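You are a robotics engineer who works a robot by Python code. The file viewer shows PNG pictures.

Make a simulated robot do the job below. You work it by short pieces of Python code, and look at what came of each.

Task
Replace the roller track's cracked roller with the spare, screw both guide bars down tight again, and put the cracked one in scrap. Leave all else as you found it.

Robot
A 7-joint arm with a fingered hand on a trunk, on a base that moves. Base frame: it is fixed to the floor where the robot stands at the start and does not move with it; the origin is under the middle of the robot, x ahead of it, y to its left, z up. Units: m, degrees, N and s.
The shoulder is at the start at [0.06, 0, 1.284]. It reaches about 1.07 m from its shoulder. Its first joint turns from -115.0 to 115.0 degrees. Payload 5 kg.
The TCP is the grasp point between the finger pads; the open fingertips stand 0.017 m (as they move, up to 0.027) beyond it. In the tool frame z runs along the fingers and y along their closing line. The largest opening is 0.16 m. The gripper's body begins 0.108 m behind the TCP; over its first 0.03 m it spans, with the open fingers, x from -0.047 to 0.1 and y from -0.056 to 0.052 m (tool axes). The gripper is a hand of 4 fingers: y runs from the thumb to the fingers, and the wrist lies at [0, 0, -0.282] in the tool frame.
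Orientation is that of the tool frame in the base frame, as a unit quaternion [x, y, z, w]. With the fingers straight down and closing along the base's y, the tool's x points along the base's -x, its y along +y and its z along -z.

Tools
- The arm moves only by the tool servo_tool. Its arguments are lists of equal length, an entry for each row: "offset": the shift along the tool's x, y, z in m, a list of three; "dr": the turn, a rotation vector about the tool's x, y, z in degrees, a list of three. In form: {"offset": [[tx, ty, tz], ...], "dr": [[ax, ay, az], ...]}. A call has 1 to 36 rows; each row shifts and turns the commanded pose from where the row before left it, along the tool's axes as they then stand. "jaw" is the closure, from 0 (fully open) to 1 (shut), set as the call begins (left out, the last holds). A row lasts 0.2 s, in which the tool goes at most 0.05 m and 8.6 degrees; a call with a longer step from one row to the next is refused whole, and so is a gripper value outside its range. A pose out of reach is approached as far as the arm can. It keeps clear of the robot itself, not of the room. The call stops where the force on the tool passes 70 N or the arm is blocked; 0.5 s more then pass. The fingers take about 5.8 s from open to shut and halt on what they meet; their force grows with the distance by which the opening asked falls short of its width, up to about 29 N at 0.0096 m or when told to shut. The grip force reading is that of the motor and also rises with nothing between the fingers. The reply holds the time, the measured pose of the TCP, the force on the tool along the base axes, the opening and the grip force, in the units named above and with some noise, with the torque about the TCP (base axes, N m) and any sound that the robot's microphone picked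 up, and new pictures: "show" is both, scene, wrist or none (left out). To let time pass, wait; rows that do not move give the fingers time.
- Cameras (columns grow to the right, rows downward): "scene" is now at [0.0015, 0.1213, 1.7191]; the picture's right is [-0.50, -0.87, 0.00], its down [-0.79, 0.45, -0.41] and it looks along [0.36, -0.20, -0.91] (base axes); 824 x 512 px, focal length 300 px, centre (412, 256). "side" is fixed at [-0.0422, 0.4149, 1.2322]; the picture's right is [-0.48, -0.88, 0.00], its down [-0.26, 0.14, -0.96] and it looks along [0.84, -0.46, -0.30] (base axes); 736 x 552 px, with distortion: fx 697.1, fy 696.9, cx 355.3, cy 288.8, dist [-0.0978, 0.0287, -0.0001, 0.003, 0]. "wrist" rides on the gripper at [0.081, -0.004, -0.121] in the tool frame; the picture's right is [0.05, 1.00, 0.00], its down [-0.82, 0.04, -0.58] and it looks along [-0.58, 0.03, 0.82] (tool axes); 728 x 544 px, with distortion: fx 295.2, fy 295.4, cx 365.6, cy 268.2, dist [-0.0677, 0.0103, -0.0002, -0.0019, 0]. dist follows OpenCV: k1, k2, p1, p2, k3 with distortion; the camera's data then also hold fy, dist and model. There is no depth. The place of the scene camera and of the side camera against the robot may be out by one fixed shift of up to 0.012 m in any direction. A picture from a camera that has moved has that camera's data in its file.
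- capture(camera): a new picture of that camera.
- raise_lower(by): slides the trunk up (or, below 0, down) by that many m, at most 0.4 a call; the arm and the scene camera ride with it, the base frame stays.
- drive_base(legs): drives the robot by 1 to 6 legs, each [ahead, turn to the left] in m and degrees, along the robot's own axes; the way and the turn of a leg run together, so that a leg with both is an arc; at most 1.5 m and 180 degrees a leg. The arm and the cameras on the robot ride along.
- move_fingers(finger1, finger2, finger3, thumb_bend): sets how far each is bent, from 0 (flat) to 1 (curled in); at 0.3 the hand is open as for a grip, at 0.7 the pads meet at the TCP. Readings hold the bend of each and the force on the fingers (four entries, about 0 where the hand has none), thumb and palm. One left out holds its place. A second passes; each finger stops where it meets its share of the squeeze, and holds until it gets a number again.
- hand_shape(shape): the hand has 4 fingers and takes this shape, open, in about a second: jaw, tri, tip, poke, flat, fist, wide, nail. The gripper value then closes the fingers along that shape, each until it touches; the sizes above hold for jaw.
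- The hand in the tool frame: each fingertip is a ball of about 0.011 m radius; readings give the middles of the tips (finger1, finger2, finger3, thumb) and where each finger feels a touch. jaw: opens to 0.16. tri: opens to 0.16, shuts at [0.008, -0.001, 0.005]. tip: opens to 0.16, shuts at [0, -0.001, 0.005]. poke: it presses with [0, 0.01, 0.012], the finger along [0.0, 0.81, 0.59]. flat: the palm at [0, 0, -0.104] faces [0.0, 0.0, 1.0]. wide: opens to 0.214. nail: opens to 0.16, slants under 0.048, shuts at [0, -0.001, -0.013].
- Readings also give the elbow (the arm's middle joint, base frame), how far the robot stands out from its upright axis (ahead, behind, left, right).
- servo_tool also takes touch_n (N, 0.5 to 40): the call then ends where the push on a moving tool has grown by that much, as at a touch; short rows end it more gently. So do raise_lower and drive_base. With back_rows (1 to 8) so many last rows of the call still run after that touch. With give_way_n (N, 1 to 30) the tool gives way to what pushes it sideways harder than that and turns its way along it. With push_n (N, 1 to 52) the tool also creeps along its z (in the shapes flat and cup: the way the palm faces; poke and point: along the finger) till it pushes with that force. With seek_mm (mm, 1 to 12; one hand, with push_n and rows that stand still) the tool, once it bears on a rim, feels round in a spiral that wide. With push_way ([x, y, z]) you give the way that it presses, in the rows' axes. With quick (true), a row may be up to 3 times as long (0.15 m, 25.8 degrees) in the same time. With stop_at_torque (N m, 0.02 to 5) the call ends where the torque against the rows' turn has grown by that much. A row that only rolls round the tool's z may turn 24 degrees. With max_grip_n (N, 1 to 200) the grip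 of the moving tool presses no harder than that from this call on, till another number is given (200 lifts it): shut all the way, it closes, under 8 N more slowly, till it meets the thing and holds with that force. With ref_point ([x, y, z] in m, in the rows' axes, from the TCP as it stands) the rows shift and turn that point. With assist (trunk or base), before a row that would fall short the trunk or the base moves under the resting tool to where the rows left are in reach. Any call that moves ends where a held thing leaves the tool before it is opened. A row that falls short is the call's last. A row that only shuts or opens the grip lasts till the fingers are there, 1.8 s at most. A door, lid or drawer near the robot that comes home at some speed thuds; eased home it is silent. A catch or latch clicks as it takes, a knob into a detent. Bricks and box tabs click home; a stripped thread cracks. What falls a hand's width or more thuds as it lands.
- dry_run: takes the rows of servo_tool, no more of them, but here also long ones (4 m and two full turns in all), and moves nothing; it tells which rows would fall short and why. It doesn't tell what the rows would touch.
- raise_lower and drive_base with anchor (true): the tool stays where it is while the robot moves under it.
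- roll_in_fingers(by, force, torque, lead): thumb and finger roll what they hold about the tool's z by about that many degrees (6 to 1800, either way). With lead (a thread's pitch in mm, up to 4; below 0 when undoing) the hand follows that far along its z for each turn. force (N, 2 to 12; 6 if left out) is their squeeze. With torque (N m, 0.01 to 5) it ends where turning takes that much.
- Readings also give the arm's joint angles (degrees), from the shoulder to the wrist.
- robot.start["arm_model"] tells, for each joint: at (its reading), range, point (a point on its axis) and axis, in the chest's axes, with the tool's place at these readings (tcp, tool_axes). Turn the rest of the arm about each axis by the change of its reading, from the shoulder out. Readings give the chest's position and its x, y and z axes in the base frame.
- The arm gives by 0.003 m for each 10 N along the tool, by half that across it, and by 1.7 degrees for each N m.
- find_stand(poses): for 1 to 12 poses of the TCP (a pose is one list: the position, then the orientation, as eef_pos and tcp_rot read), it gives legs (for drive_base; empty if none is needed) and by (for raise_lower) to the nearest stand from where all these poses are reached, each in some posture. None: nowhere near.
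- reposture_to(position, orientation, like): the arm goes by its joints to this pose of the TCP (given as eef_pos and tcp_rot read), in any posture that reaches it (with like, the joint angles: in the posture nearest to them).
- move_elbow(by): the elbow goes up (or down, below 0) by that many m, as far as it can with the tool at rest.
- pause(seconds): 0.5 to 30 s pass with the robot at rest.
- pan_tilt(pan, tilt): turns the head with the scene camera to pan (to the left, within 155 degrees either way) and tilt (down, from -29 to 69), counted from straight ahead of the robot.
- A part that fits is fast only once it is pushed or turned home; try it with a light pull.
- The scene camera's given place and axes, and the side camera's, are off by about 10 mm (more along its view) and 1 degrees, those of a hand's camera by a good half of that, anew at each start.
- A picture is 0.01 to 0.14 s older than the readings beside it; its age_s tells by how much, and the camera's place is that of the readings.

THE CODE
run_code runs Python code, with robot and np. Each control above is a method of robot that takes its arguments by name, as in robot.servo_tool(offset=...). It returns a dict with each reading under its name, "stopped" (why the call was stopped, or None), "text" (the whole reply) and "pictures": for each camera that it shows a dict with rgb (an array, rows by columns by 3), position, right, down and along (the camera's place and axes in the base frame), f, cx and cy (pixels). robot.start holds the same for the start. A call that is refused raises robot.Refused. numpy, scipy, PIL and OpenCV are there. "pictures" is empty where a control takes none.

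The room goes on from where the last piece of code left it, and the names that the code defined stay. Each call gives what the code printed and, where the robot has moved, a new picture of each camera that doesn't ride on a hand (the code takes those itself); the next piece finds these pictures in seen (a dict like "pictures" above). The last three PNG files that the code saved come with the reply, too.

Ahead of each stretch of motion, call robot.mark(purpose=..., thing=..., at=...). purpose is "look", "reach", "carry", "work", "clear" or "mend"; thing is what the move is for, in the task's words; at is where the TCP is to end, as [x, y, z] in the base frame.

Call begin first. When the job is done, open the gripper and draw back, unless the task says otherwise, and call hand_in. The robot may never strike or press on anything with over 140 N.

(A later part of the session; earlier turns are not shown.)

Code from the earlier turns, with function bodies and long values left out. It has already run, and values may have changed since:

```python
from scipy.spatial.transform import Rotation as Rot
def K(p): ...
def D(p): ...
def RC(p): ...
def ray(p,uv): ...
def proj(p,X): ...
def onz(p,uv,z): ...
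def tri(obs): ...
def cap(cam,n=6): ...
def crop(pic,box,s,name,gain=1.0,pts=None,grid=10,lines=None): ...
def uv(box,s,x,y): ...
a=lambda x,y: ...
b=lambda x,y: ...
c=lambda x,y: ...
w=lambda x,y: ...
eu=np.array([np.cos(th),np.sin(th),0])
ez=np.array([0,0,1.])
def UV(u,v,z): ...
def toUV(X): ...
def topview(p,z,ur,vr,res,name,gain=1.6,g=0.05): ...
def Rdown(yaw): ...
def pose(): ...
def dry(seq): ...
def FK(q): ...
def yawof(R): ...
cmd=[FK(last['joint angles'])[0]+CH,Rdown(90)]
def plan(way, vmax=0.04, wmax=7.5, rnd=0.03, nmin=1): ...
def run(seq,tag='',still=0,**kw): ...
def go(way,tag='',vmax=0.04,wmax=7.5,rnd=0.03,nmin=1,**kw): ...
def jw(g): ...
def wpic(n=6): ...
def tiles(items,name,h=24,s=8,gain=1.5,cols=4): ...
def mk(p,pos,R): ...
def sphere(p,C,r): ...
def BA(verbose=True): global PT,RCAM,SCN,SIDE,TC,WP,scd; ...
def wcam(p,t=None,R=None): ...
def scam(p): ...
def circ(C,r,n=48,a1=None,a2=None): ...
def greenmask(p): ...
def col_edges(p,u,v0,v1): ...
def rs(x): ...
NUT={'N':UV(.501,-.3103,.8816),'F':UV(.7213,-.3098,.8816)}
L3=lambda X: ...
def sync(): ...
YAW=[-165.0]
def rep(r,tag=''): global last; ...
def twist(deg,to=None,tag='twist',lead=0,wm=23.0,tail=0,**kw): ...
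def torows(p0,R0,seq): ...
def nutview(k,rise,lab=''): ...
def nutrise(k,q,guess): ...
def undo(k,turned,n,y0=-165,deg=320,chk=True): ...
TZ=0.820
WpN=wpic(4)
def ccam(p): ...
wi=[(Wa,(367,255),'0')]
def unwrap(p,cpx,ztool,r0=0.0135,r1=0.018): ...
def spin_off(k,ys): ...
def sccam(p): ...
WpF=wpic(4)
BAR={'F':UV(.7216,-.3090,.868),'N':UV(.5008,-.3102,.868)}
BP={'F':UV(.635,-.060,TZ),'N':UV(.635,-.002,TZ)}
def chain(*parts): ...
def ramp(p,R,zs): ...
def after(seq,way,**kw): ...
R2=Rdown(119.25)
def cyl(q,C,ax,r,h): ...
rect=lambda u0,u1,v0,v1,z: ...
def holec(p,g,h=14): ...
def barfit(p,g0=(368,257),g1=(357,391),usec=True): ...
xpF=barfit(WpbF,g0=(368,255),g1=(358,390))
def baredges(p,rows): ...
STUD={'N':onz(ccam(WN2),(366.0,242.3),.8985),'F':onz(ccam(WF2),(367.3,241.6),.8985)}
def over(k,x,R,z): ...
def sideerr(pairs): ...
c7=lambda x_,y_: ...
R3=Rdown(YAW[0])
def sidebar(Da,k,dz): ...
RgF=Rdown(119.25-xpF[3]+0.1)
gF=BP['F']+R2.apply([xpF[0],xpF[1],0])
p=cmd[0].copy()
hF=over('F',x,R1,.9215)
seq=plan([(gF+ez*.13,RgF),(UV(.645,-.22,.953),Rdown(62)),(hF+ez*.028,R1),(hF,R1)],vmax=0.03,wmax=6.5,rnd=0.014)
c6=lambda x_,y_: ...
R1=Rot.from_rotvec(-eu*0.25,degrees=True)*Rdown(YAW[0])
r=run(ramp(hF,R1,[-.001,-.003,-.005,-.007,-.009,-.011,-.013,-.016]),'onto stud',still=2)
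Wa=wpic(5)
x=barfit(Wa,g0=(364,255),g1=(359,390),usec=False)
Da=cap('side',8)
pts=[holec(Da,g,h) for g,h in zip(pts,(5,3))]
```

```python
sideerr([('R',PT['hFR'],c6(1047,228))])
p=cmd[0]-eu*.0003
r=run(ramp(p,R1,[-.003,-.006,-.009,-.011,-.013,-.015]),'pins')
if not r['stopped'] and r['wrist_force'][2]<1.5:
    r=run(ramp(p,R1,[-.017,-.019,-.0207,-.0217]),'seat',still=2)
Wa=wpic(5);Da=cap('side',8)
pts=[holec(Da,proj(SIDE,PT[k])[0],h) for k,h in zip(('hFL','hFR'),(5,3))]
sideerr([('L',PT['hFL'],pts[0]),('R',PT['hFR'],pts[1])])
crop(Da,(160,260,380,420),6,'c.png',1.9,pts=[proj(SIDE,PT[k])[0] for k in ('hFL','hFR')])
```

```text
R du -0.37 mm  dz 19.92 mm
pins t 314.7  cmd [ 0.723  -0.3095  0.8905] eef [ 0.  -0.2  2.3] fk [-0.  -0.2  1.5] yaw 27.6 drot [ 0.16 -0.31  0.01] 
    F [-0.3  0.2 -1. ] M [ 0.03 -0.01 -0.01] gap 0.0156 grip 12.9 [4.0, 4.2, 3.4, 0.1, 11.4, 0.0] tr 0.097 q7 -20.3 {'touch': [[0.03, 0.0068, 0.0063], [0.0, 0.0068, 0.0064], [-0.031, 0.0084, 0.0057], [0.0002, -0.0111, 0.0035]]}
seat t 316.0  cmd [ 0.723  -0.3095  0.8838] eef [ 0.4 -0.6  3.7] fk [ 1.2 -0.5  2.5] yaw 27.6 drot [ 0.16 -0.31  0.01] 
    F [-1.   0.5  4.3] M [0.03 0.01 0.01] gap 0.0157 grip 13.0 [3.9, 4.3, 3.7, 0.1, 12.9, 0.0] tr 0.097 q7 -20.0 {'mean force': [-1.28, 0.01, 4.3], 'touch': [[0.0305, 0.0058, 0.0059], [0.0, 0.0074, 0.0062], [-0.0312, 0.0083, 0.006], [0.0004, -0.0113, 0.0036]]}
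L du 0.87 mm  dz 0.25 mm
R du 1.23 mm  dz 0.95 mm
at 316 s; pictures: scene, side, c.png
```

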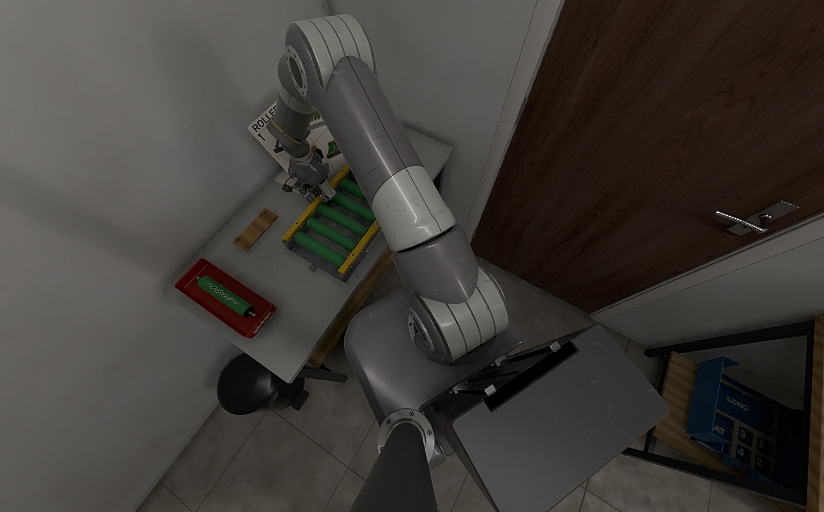

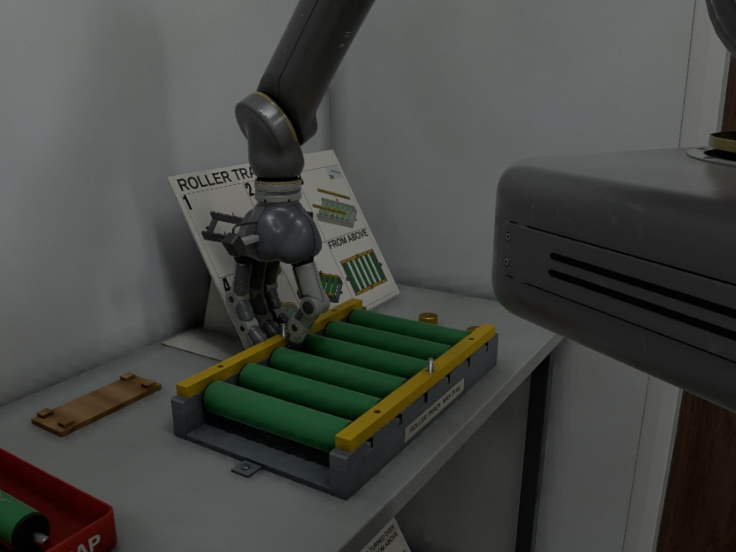

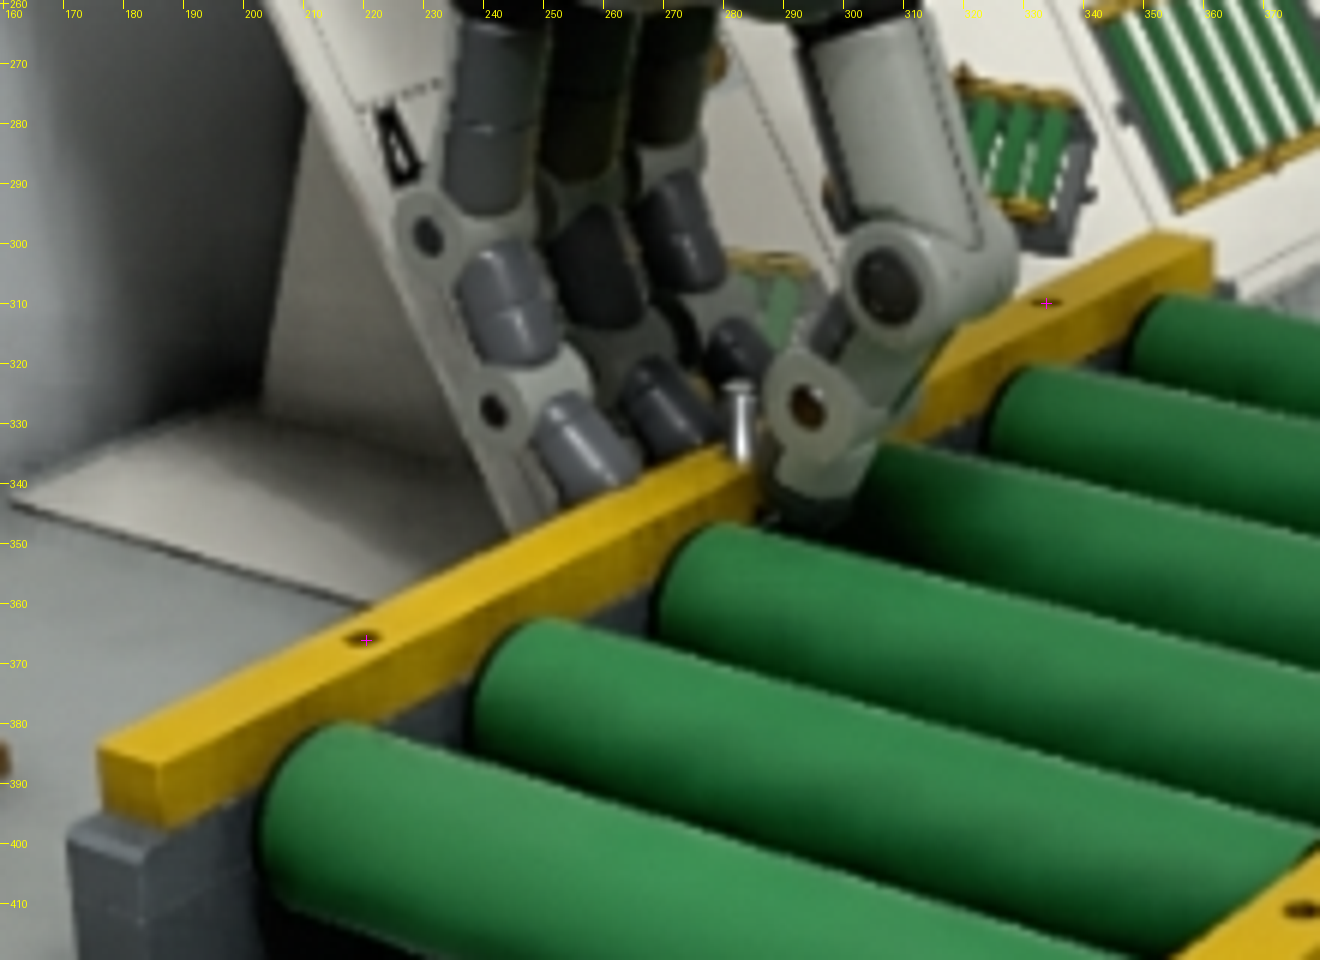

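```python
robot.mark(purpose='clear',thing='far guide bar',at=L3(cmd[0]+ez*.06))
run([tuple(cmd)],'open',jaw=jw(0.044))
cmd[0]=cmd[0]+ez*.001
NP={'F':onz(ccam(WpF),holec(WpF,(370,255)),TZ+.014),'N':onz(ccam(WpN),holec(WpN,(367,255)),TZ+.014)}
for k in NP: NP[k][2]=TZ;print(toUV(NP[k]))
def nutfit(p,ztop,g=(368,255)):
    h=holec(p,g);X=onz(mk(p,TC,RCAM),h,ztop);print('nut in tool',(X*1e3).round(2),h);return X
Ry=Rdown(119.3);YAW[0]=119.3;g=NP['F']-Ry.apply([0,.001,0])
robot.mark(purpose='reach',thing='far guide bar nut',at=L3(g+ez*.019))
seq=plan([(cmd[0]+ez*.068,cmd[1]),(g+ez*.128,Ry),(g+ez*.027,Ry)],vmax=0.04,wmax=8,rnd=0.018)+ramp(g,Ry,[.0215,.019,.018])
r=run(seq,'to nut',still=2)
Wa=wpic(4);nutfit(Wa,.0052)
tiles([(Wa,(367,255),'a')],'a.png',h=80,s=5,gain=1.4)
Da=cap('side',8);crop(Da,(160,290,510,500),4,'c.png',1.9)
```

```text
open t 318.2  cmd [ 0.723  -0.3095  0.8838] eef [ 0.5 -0.6  3.9] fk [ 1.  -0.6  3.6] yaw 27.6 drot [ 0.16 -0.31  0.01] 
    F [-0.3 -0.7  0.2] M [0. 0. 0.] gap 0.0428 grip 0.1 [0.0, 0.1, 0.0, 0.0, 0.0, 0.1] tr 0.097 q7 -20.1 {'mean force': [-0.11, -0.15, 0.39]}
[ 0.6546 -0.6134  0.82  ]
[ 0.5599 -0.5954  0.82  ]
to nut t 322.9  cmd [ 0.6546 -0.6144  0.838 ] eef [ 0.9 -1.7  0.4] fk [ 0.7 -0.5  0.1] yaw 119.0 drot [-0.06 -0.22 -0.34] 
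    F [-0.9  0.6  4.9] M [-0.06  0.06  0.  ] gap 0.0439 grip 0.1 [0.7, 1.0, 0.0, 0.0, 2.6, 0.1] tr 0.097 q7 -143.9 {'mean force': [-0.99, 0.55, 4.46], 'touch': [[0.0341, 0.0312, 0.0186], [0.0029, 0.0316, 0.0193], None, [0.0022, -0.0383, 0.019]]}
nut in tool [0.15 1.35 5.2 ] [369.8622 255.1929]
at 323 s; pictures: scene, side, a.png, c.png
```

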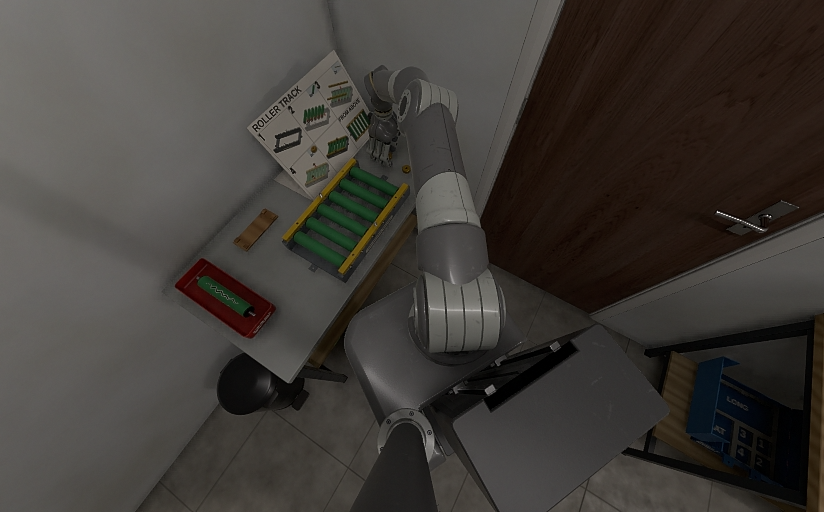

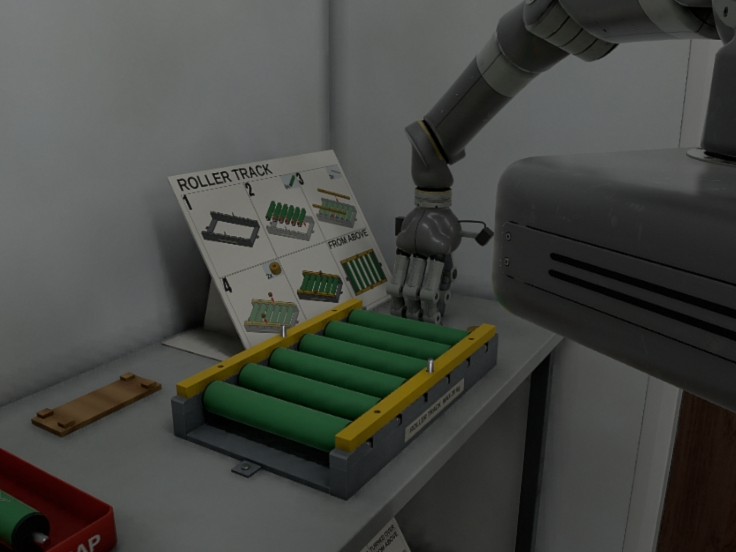

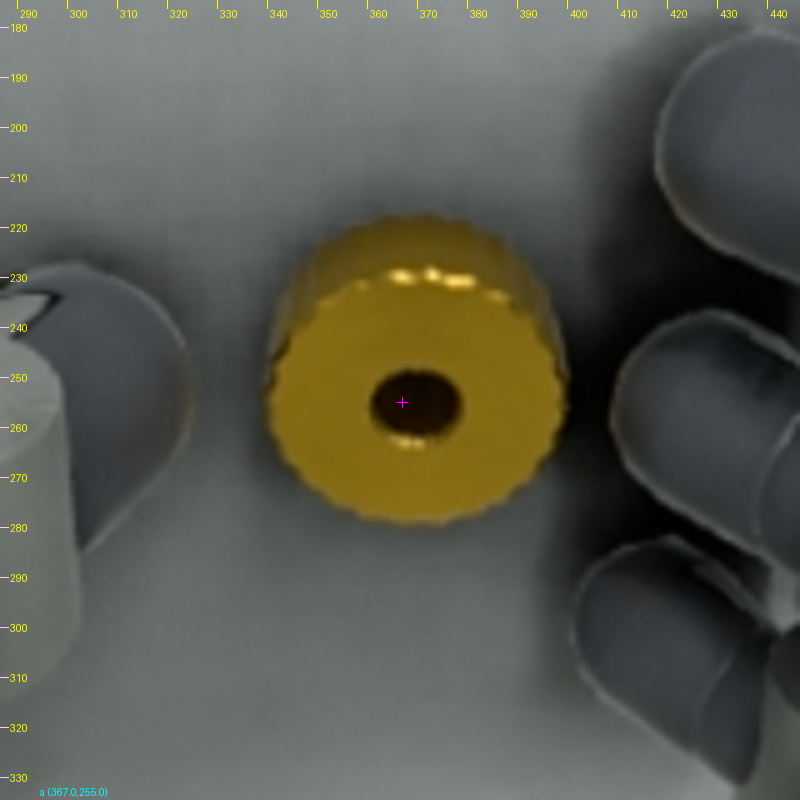

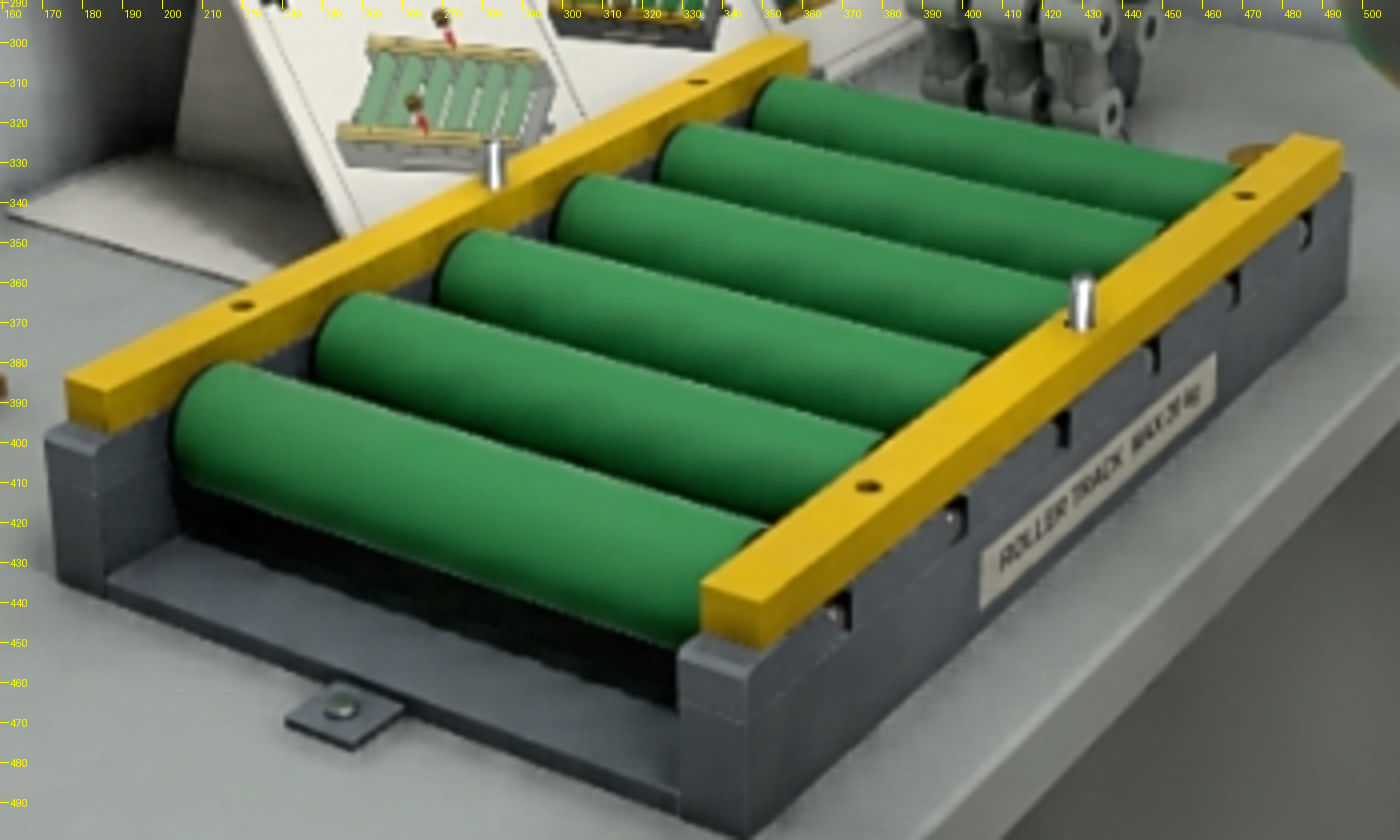

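```python
run([(g+ez*.0186,Ry)],'pinch',jaw=jw(0.022),max_grip_n=9,still=6)
Wb=wpic(4);xn=nutfit(Wb,.0052)
robot.mark(purpose='carry',thing='far guide bar nut',at=L3(NUT['F']+ez*.023))
r=run(ramp(g,Ry,[.021,.026,.033]),'lift')
Wc=wpic(4);xn=nutfit(Wc,.0052)
if not r['stopped'] and r['finger forces'][1]>1.5 and abs(xn[0])<.002:
    YAW[0]=160;R4=Rdown(160);h=over('F',xn,R4,.965)
    r=go([(g+ez*.135,Ry),(h,R4)],'carry',vmax=0.032,rnd=0.02)
    Wa=wpic(5);xn=nutfit(Wa,.0052);q=ccam(Wa)
    tiles([(Wb,(367,255),'b'),(Wc,(367,255),'c'),(q,proj(q,STUD['F'])[0],'stud',[proj(q,circ(STUD['F'],.0032))])],'a.png',h=42,s=6,gain=1.4)
```

```text
pinch t 325.0  cmd [ 0.6546 -0.6144  0.8386] eef [ 1.  -1.2 -0.3] fk [ 0.3  0.7 -0.8] yaw 119.0 drot [ 0.28 -0.31 -0.34] 
    F [-0.1 -0.4  0.9] M [0.04 0.05 0.01] gap 0.028 grip 9.0 [0.0, 5.5, 0.0, 0.0, 4.2, 0.0] tr 0.097 q7 -144.1 {'mean force': [0.01, 0.23, 1.01], 'touch': [None, [0.0017, 0.0201, 0.0103], None, [-0.0016, -0.0123, 0.0056]]}
nut in tool [0.2  2.88 5.2 ] [372.8055 255.2549]
lift t 326.3  cmd [ 0.6546 -0.6144  0.853 ] eef [ 1.1  0.  -1.5] fk [ 1.3  0.5 -0.6] yaw 119.0 drot [ 0.14 -0.39 -0.34] 
    F [ 0.2  0.8 -0.3] M [ 0.02 -0.01 -0.03] gap 0.0254 grip 9.4 [0.0, 4.9, 0.0, 0.0, 4.7, 0.1] tr 0.097 q7 -144.0 {'touch': [None, [0.0009, 0.0187, 0.007], None, [-0.0006, -0.0131, 0.0066]]}
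nut in tool [0.64 2.77 5.2 ] [372.6544 254.5287]
carry t 329.6  cmd [ 0.724  -0.3108  0.965 ] eef [ 1.5 -0.5  0.3] fk [ 0.9 -0.   0.4] yaw 159.8 drot [ 0.24 -0.09 -0.2 ] 
    F [-0.2  0.5 -0.1] M [-0.03  0.01 -0.04] gap 0.0253 grip 8.7 [0.0, 4.9, 0.0, 0.0, 4.7, 0.0] tr 0.097 q7 -142.6 {'touch': [None, [0.0018, 0.0192, 0.0065], None, [-0.0003, -0.0128, 0.0054]]}
nut in tool [0.41 2.76 5.2 ] [372.6048 254.9119]
at 330 s; pictures: scene, side, a.png
```

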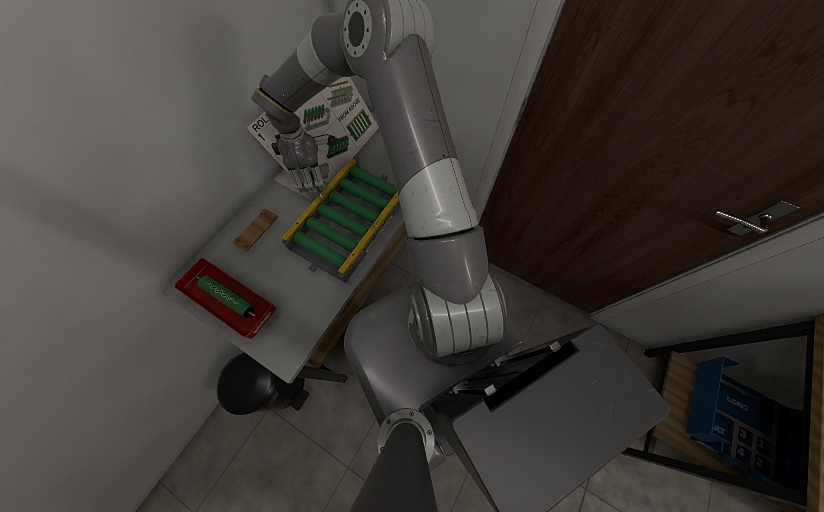

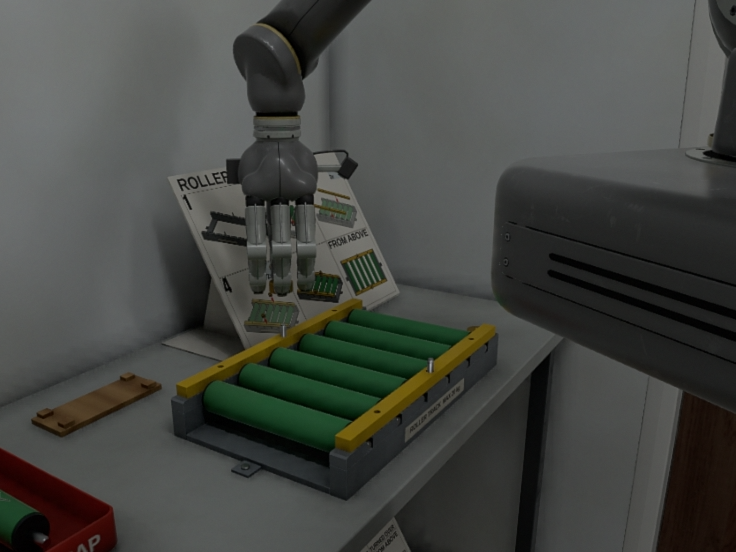

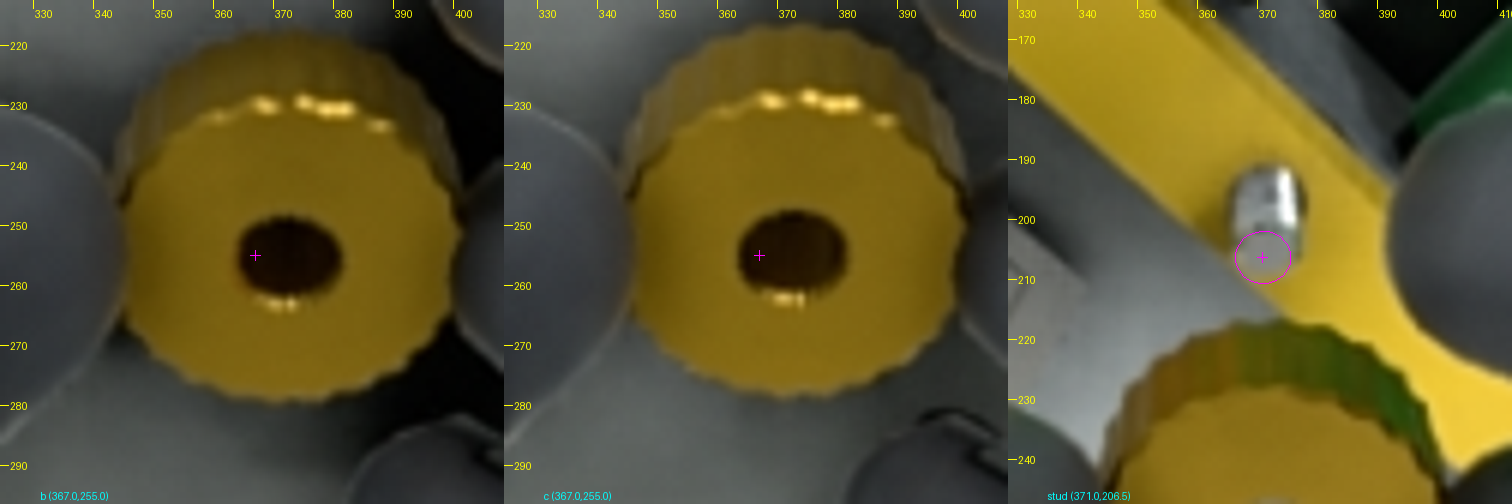

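```python
h=cmd[0]+R4.apply([.0006,.0005,0]);h[2]=0
r=run(ramp(h,R4,[.960,.948,.935,.926,.9215,.919,.9165,.914,.9115]),'onto stud')
Wb=wpic(4);xn=nutfit(Wb,.0055)
if not r['stopped'] and r['wrist_force'][2]<2:
    r=run(ramp(h,R4,[.909,.907,.9055,.9047]),'thread',still=2)
Wc=wpic(4);xn=nutfit(Wc,.0055)
tiles([(Wb,(367,255),'b'),(Wc,(367,255),'c')],'a.png',h=48,s=7,gain=1.4)
```

```text
onto stud t 331.9  cmd [ 0.7232 -0.3108  0.9115] eef [ 1.7 -0.2 -0.8] fk [ 1.3 -0.1  0.7] yaw 159.7 drot [ 0.37 -0.19 -0.27] 
    F [-0.7  0.2 -1.6] M [0.01 0.03 0.  ] gap 0.0235 grip 4.7 [0.0, 4.4, 0.0, 0.1, 3.8, 0.1] tr 0.097 q7 -139.8 {'touch': [None, [0.0011, 0.0175, 0.0072], None, [-0.0012, -0.0119, 0.0062]]}
nut in tool [0.79 2.59 5.5 ] [372.3142 253.9609]
thread t 333.4  cmd [ 0.7232 -0.3108  0.9047] eef [ 0.5 -0.4  2.6] fk [0.7 0.1 2.2] yaw 159.7 drot [ 0.37 -0.19 -0.27] 
    F [-1.9 -0.7  3.2] M [ 0.03  0.02 -0.02] gap 0.0247 grip 7.8 [0.1, 6.2, 0.0, 0.0, 5.3, 0.1] tr 0.097 q7 -139.6 {'mean force': [-1.23, -0.42, 3.17], 'touch': [None, [0.0013, 0.0194, 0.0067], None, [-0.0005, -0.0129, 0.0065]]}
nut in tool [0.41 2.85 5.5 ] [372.7664 254.5975]
at 333 s; pictures: scene, side, a.png
```

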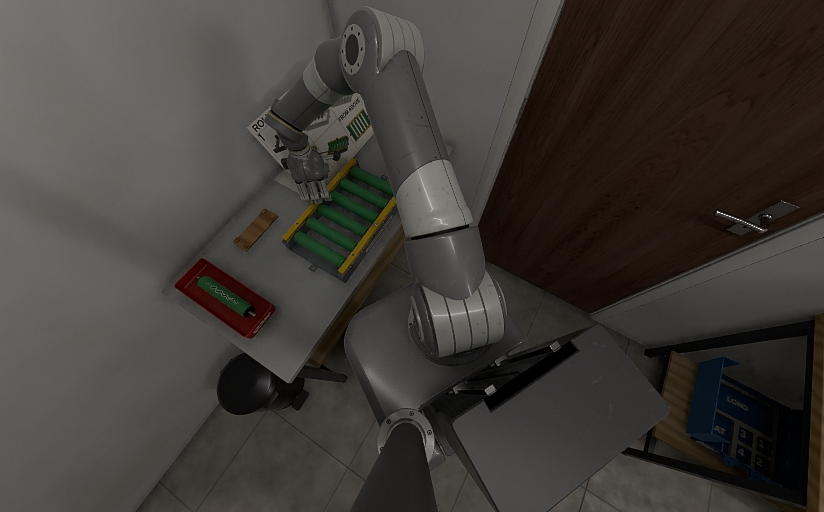

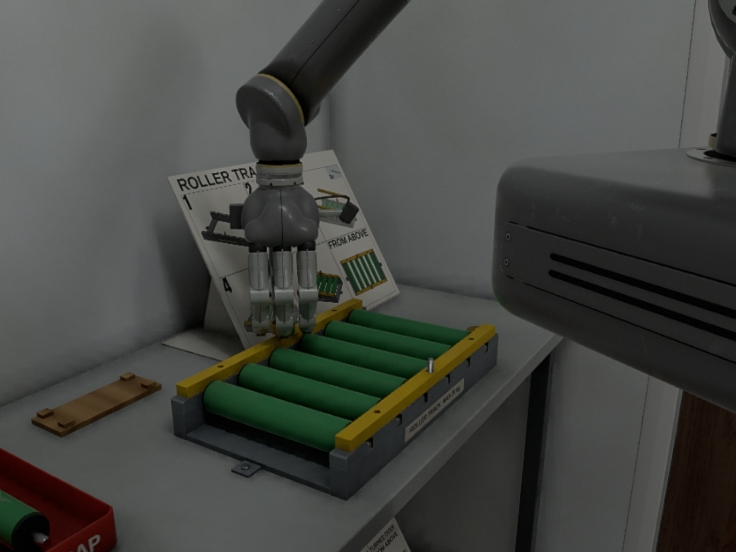

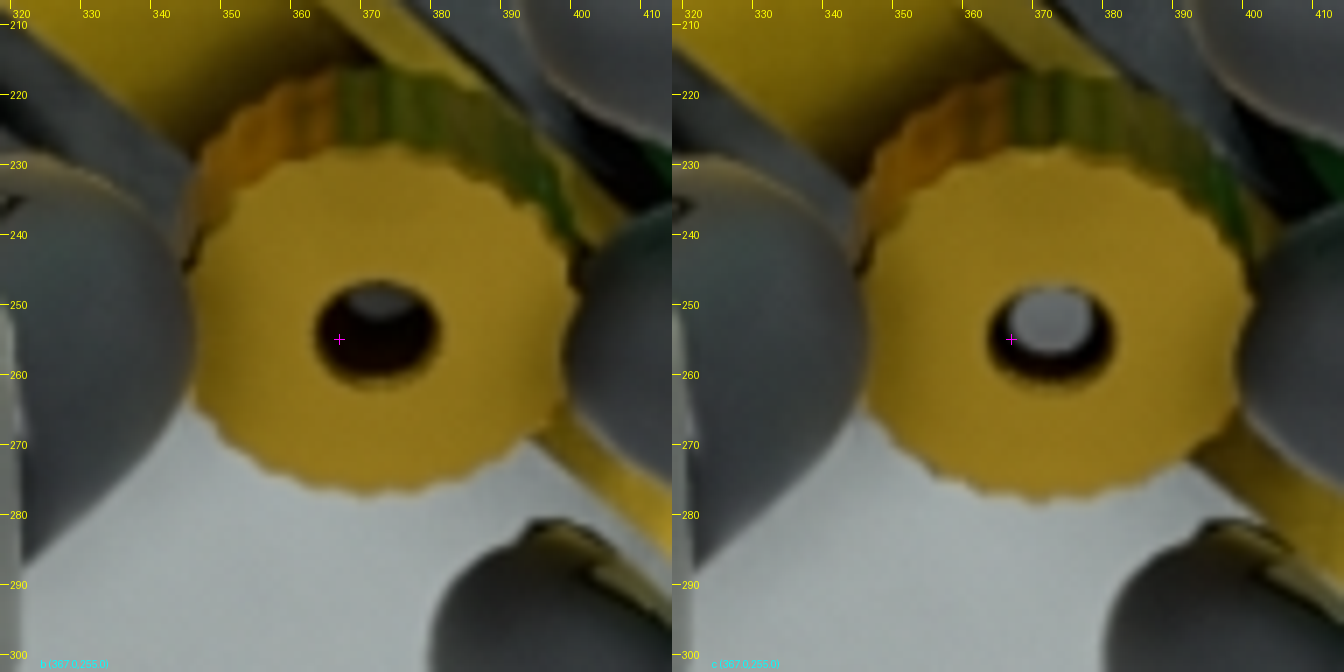

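```python
def twist_about(deg,C1,off0,off1,z1,wm=20,tag='on',**kw):
    n=1
    while True:
        wt=np.array([min(1,(i+1)/4.0,(n-i)/2.0) for i in range(n)])
        if wt.sum()*wm>=abs(deg):break
        n+=1
    s=np.cumsum(wt)/wt.sum();off0=np.array([off0[0],off0[1],0]);off1=np.array([off1[0],off1[1],0])
    C0=cmd[0]+cmd[1].apply(off0);C1=np.array([C1[0],C1[1],z1]);y0=YAW[0];seq=[]
    for k in s:
        R=Rdown(y0+deg*k);seq.append((C0+(C1-C0)*k-R.apply(off0+(off1-off0)*k),R))
    r=run(seq,tag,**kw);YAW[0]+=deg;return r
NUT['F']=UV(.7213,-.3089,.8816)
try:
    r=twist_about(-340,NUT['F'],xn,(0,.0015),.9042,stop_at_torque=0.15)
except robot.Refused as e:
    print(e)
Wc=wpic(4);xn=nutfit(Wc,.0055);
tiles([(Wc,(367,255),'c'),nutview('F',.004)],'a.png',h=48,s=7,gain=1.4)
```

```text
on t 337.6  cmd [ 0.7226 -0.3096  0.9042] eef [ 1.5 -0.2  1.4] fk [ 1.5 -0.6  0.6] yaw 179.5 drot [ 0.39 -0.13 -0.49] 
    F [-0.2  0.9  2.5] M [-0.04 -0.05  0.01] gap 0.0239 grip 5.9 [0.0, 5.0, 0.0, 0.1, 5.0, 0.1] tr 0.097 q7 142.9 {'touch': [None, [0.0014, 0.0185, 0.0076], None, [-0.0017, -0.0126, 0.0065]]}
nut in tool [0.54 2.45 5.5 ] [372.01   254.3615]
at 338 s; pictures: scene, side, a.png
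```

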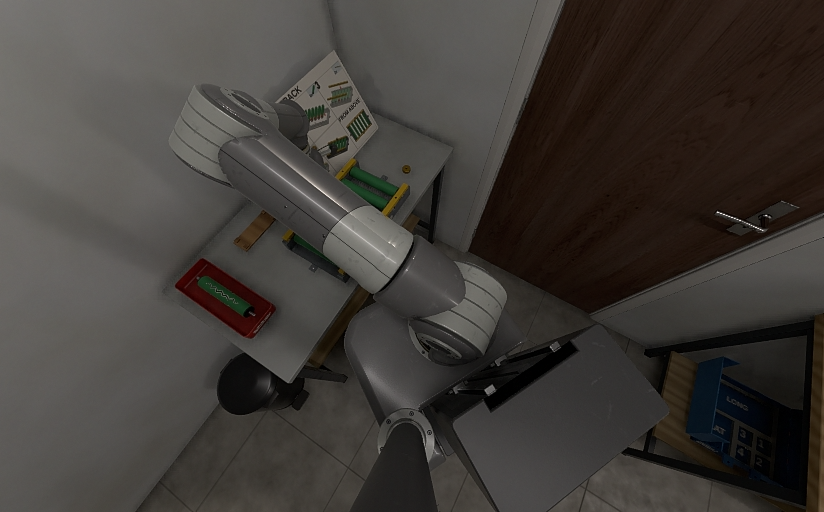

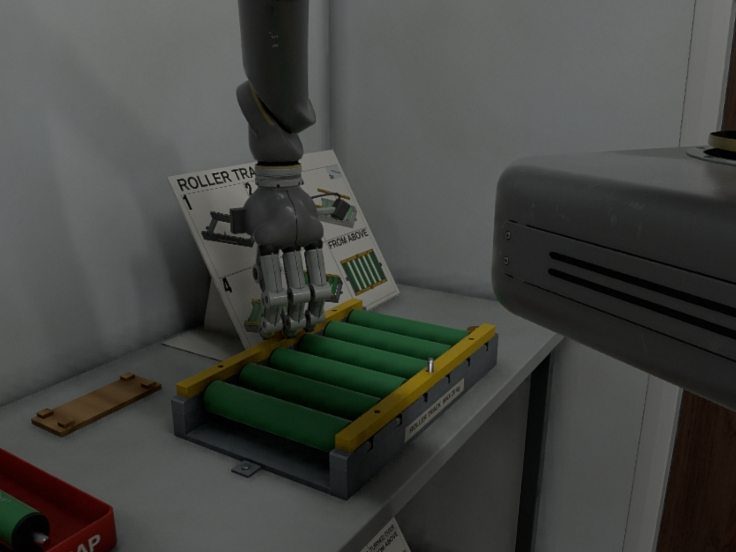

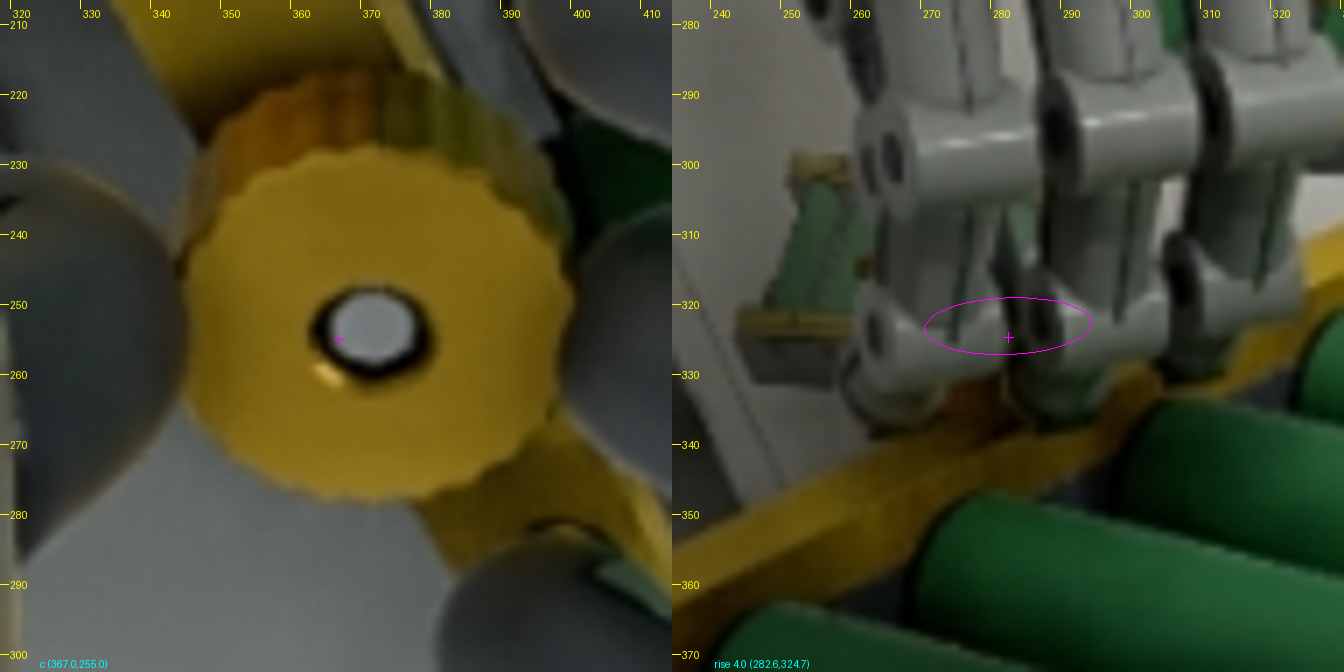

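```python
NUT['F']=UV(.7210,-.3088,.8816)
def spin_on(k,ys,z=.0212,tq=0.15):
    its=[];ok=True
    for i,(y0,y1) in enumerate(ys):
        r=twist(y0-YAW[0],to=NUT[k]+ez*z,tag='back',lead=1,jaw=jw(0.039),stop_at_torque=0.3)
        if r['stopped']:ok=False;break
        its.append((wpic(3),(367,255),'open%d'%i))
        r=twist(y1-YAW[0],tag='on',lead=1,jaw=jw(0.022),max_grip_n=11,stop_at_torque=tq)
        its.append((wpic(3),(367,255),'on%d'%i))
        if r['stopped']:ok=False;break
    tiles(its,'a.png',h=38,s=5,gain=1.4)
    return ok
spin_on('F',[(160,-180),(160,-180)])
```

```text
back t 342.4  cmd [ 0.721  -0.3088  0.9028] eef [ 0.3 -0.9  1.1] fk [ 1.3 -1.   1.4] yaw 160.2 drot [0.23 0.02 0.21] 
    F [-0.3  0.1 -0.3] M [-0.02 -0.04  0.01] gap 0.0395 grip 0.1 [0.0, 0.0, 0.1, 0.1, 0.0, 0.0] tr 0.097 q7 -139.2 
on t 347.1  cmd [ 0.721  -0.3088  0.9028] eef [ 1.7 -0.4  1.4] fk [ 1.9 -0.4 -0.4] yaw 179.8 drot [ 0.11  0.03 -0.16] 
    F [ 2.3  0.2 -0.2] M [-0.01 -0.02  0.04] gap 0.0251 grip 8.7 [0.0, 4.1, 0.0, 0.1, 5.4, 0.1] tr 0.097 q7 143.0 {'touch': [None, [0.0015, 0.017, 0.0066], None, [-0.0026, -0.0153, 0.0036]]}
back t 351.8  cmd [ 0.721  -0.3088  0.9028] eef [ 1.7 -0.4  1. ] fk [ 1.  -0.2  1.8] yaw 160.2 drot [0.23 0.02 0.21] 
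    F [-0.1 -0.3 -0.1] M [-0.   -0.01  0.01] gap 0.0383 grip 0.0 [0.0, 0.0, 0.0, 0.0, 0.0, 0.1] tr 0.097 q7 -139.6 
on t 356.2  cmd [ 0.721  -0.3088  0.9028] eef [ 2.9 -1.2  0.4] fk [ 2.3 -0.4  0.3] yaw 179.5 drot [ 0.28 -0.16 -0.49] 
    F [3.  0.1 0.5] M [-0.02 -0.02 -0.01] gap 0.0244 grip 8.9 [0.0, 4.7, 0.1, 0.0, 7.4, 0.0] tr 0.097 q7 143.9 {'touch': [None, [-0.0016, 0.0167, 0.0064], None, [0.0018, -0.0147, 0.0052]]}
at 356 s; pictures: scene, side, a.png
```

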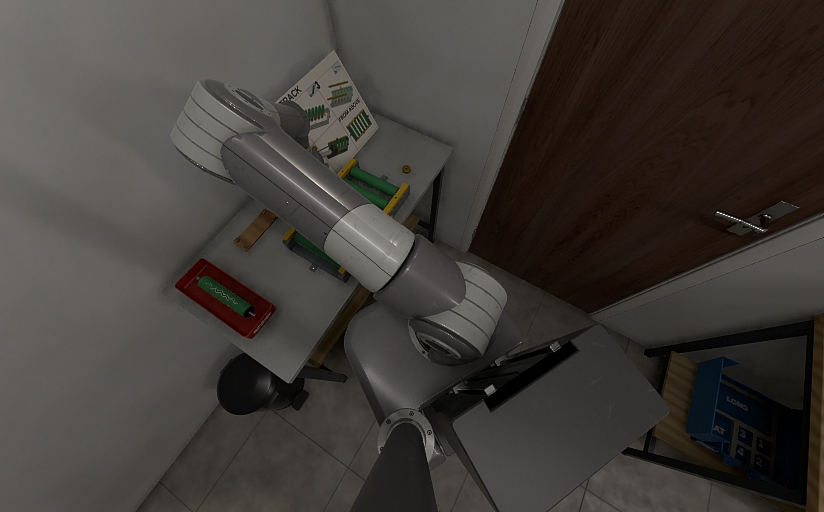

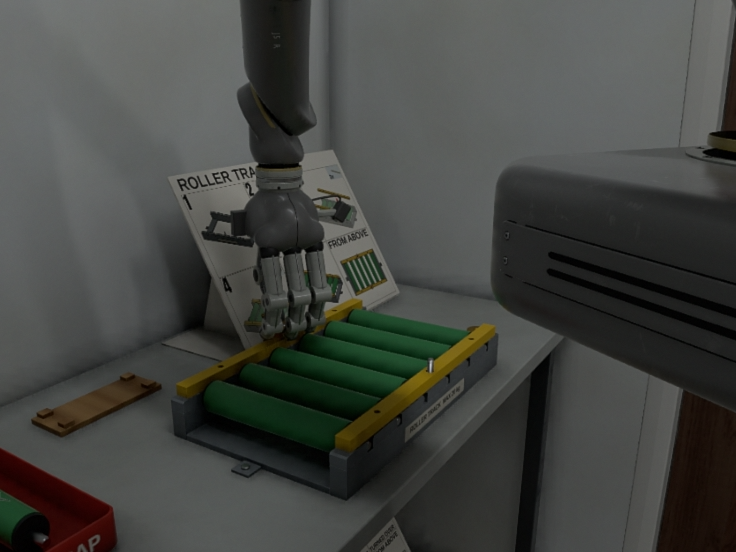

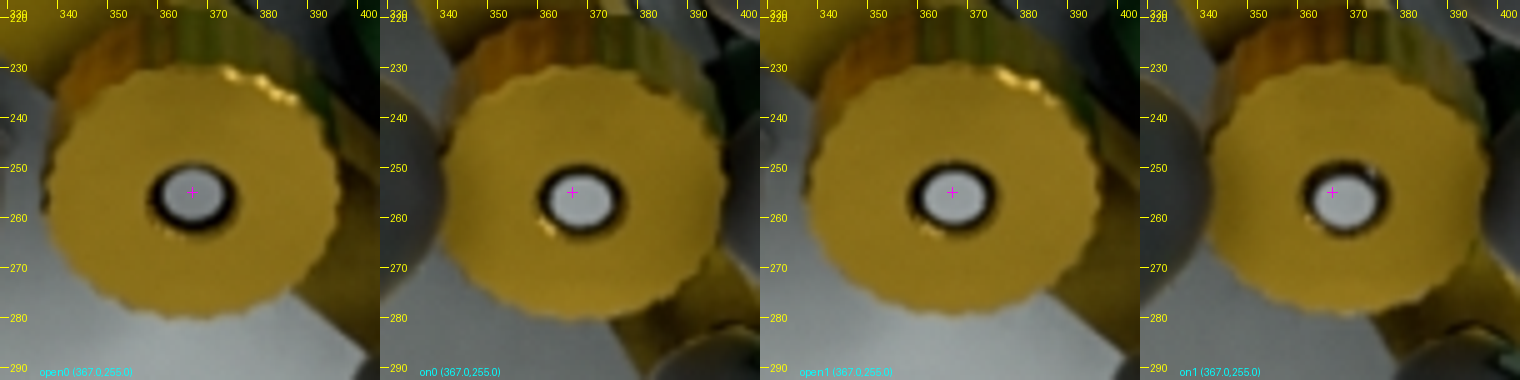

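```python
spin_on('F',[(160,-180)],z=.0208,tq=0.12)
Wc=wpic(5)
tiles([(wi[1][0],(367,255),'as found'),(Wc,(367,255),'now')],'a.png',h=38,s=8,gain=1.4)
```

```text
back t 360.8  cmd [ 0.721  -0.3088  0.9024] eef [ 1.6 -1.6  1.1] fk [ 1.5 -0.7  0.7] yaw 160.2 drot [-0.22 -0.14  0.21] 
    F [-0.2  0.   0.1] M [-0.01  0.05  0.  ] gap 0.0383 grip 0.1 [0.0, 0.0, 0.1, 0.1, 0.0, 0.0] tr 0.097 q7 -138.8 
on t 365.3  cmd [ 0.721  -0.3088  0.9024] eef [ 1.3 -1.6  0.4] fk [ 1.9 -0.9  0.8] yaw 179.7 drot [ 0.31 -0.27 -0.32] 
    F [0.1 0.3 0.1] M [-0.02 -0.01  0.03] gap 0.0242 grip 6.3 [0.0, 4.6, 0.1, 0.0, 4.8, 0.0] tr 0.097 q7 144.3 {'touch': [None, [-0.0003, 0.0155, 0.007], None, [0.0003, -0.0151, 0.0053]]}
at 365 s; pictures: scene, side, a.png
```

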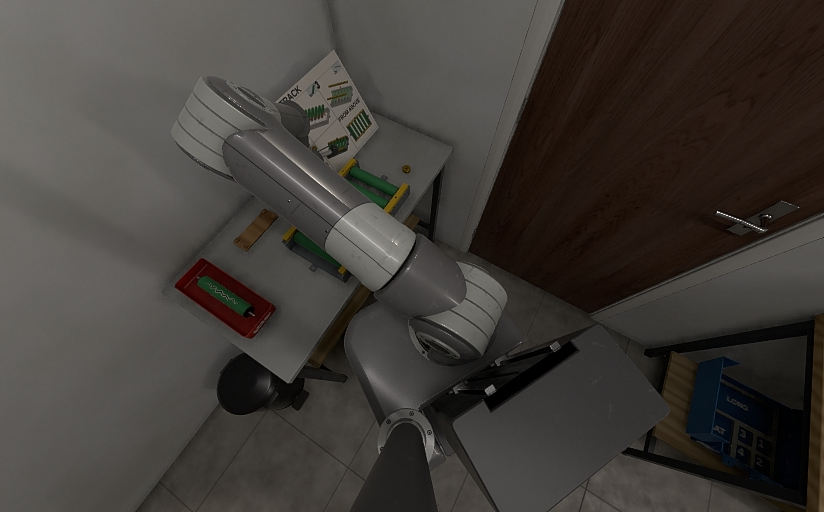

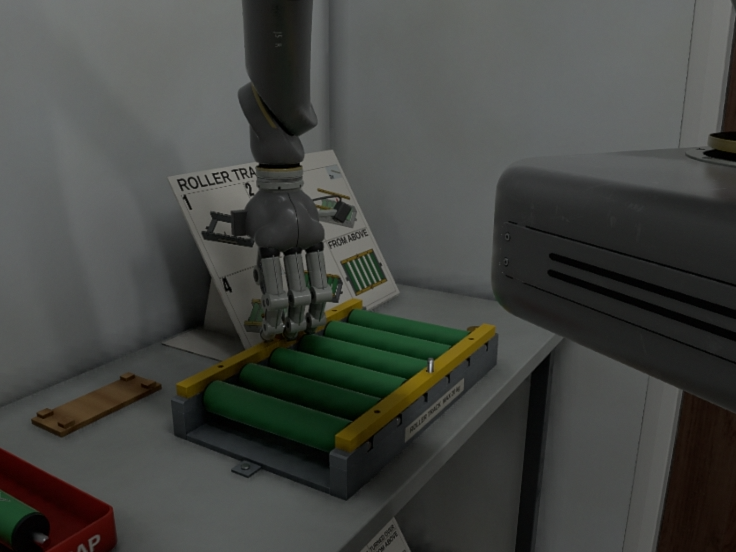

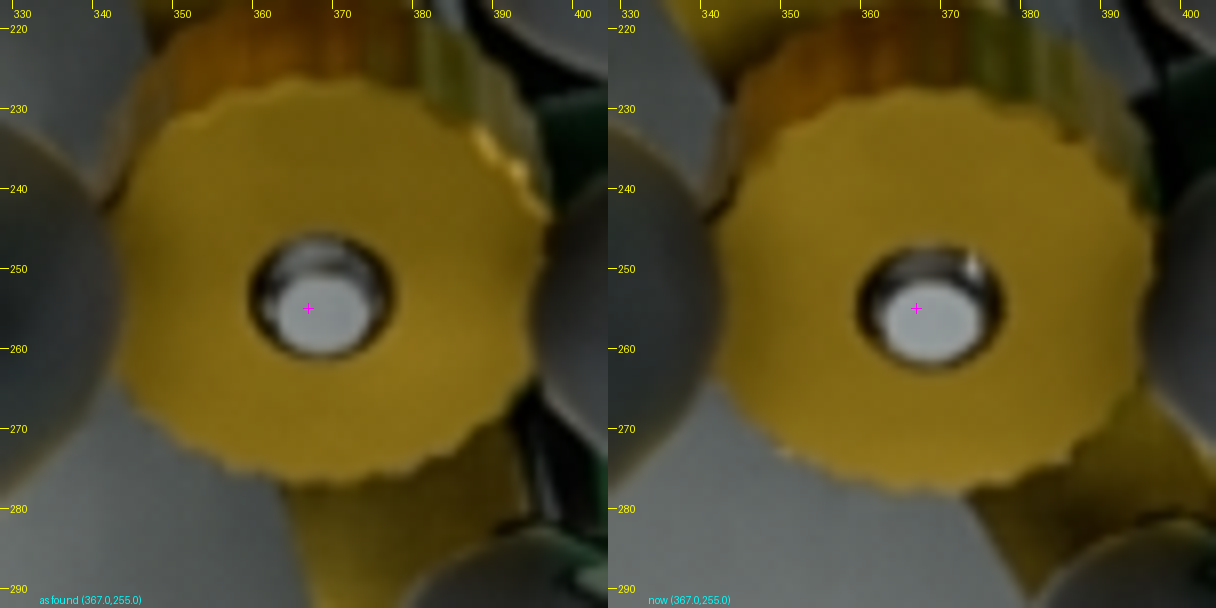

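```python
r=twist(30-YAW[0],tag='back',lead=1,jaw=jw(0.039),stop_at_torque=0.3)
run([tuple(cmd)],'pinch',jaw=jw(0.020),max_grip_n=20)
Wb=wpic(5)
r=twist(-200,tag='snug',wm=7,stop_at_torque=0.14)
Wc=wpic(5)
tiles([(wi[1][0],(367,255),'as found'),(Wb,(367,255),'pinch'),(Wc,(367,255),'now')],'a.png',h=36,s=7,gain=1.4)
```

```text
back t 369.0  cmd [ 0.721  -0.3088  0.9024] eef [ 1.  -0.6  2.2] fk [ 1.1 -0.5  2.1] yaw 30.3 drot [ 0.12 -0.2   0.25] 
    F [ 0.1 -0.2  0.3] M [-0.02 -0.03  0.01] gap 0.0386 grip 0.1 [0.1, 0.0, 0.0, 0.1, 0.1, 0.0] tr 0.097 q7 -24.1 
pinch t 370.3  cmd [ 0.721  -0.3088  0.9024] eef [ 0.4 -0.4  0.3] fk [ 0.2 -0.9  1.5] yaw 29.9 drot [ 0.16 -0.04 -0.1 ] 
    F [-4.1 -0.1  0.4] M [ 0.02  0.04 -0.03] gap 0.0235 grip 14.0 [0.0, 8.5, 0.0, 0.0, 11.0, 0.0] tr 0.097 q7 -23.9 {'mean force': [-0.89, -0.25, 0.18], 'touch': [None, [-0.0001, 0.0169, 0.0076], None, [0.0002, -0.0142, 0.0069]]}
snug t 377.5  cmd [ 0.721  -0.3088  0.9024] eef [ 1.7 -1.5  2.7] fk [ 0.9 -1.7  4.4] yaw -170.3 drot [ 0.16 -0.43 -0.34] 
    F [-0.4  0.2  4.1] M [0.01 0.   0.1 ] gap 0.0223 grip 5.0 [0.0, 4.8, 0.1, 0.1, 5.2, 0.0] tr 0.097 q7 135.9 {'touch': [None, [-0.0005, 0.0157, 0.0098], None, [0.001, -0.0153, 0.0092]]}
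at 377 s; pictures: scene, side, a.png
```

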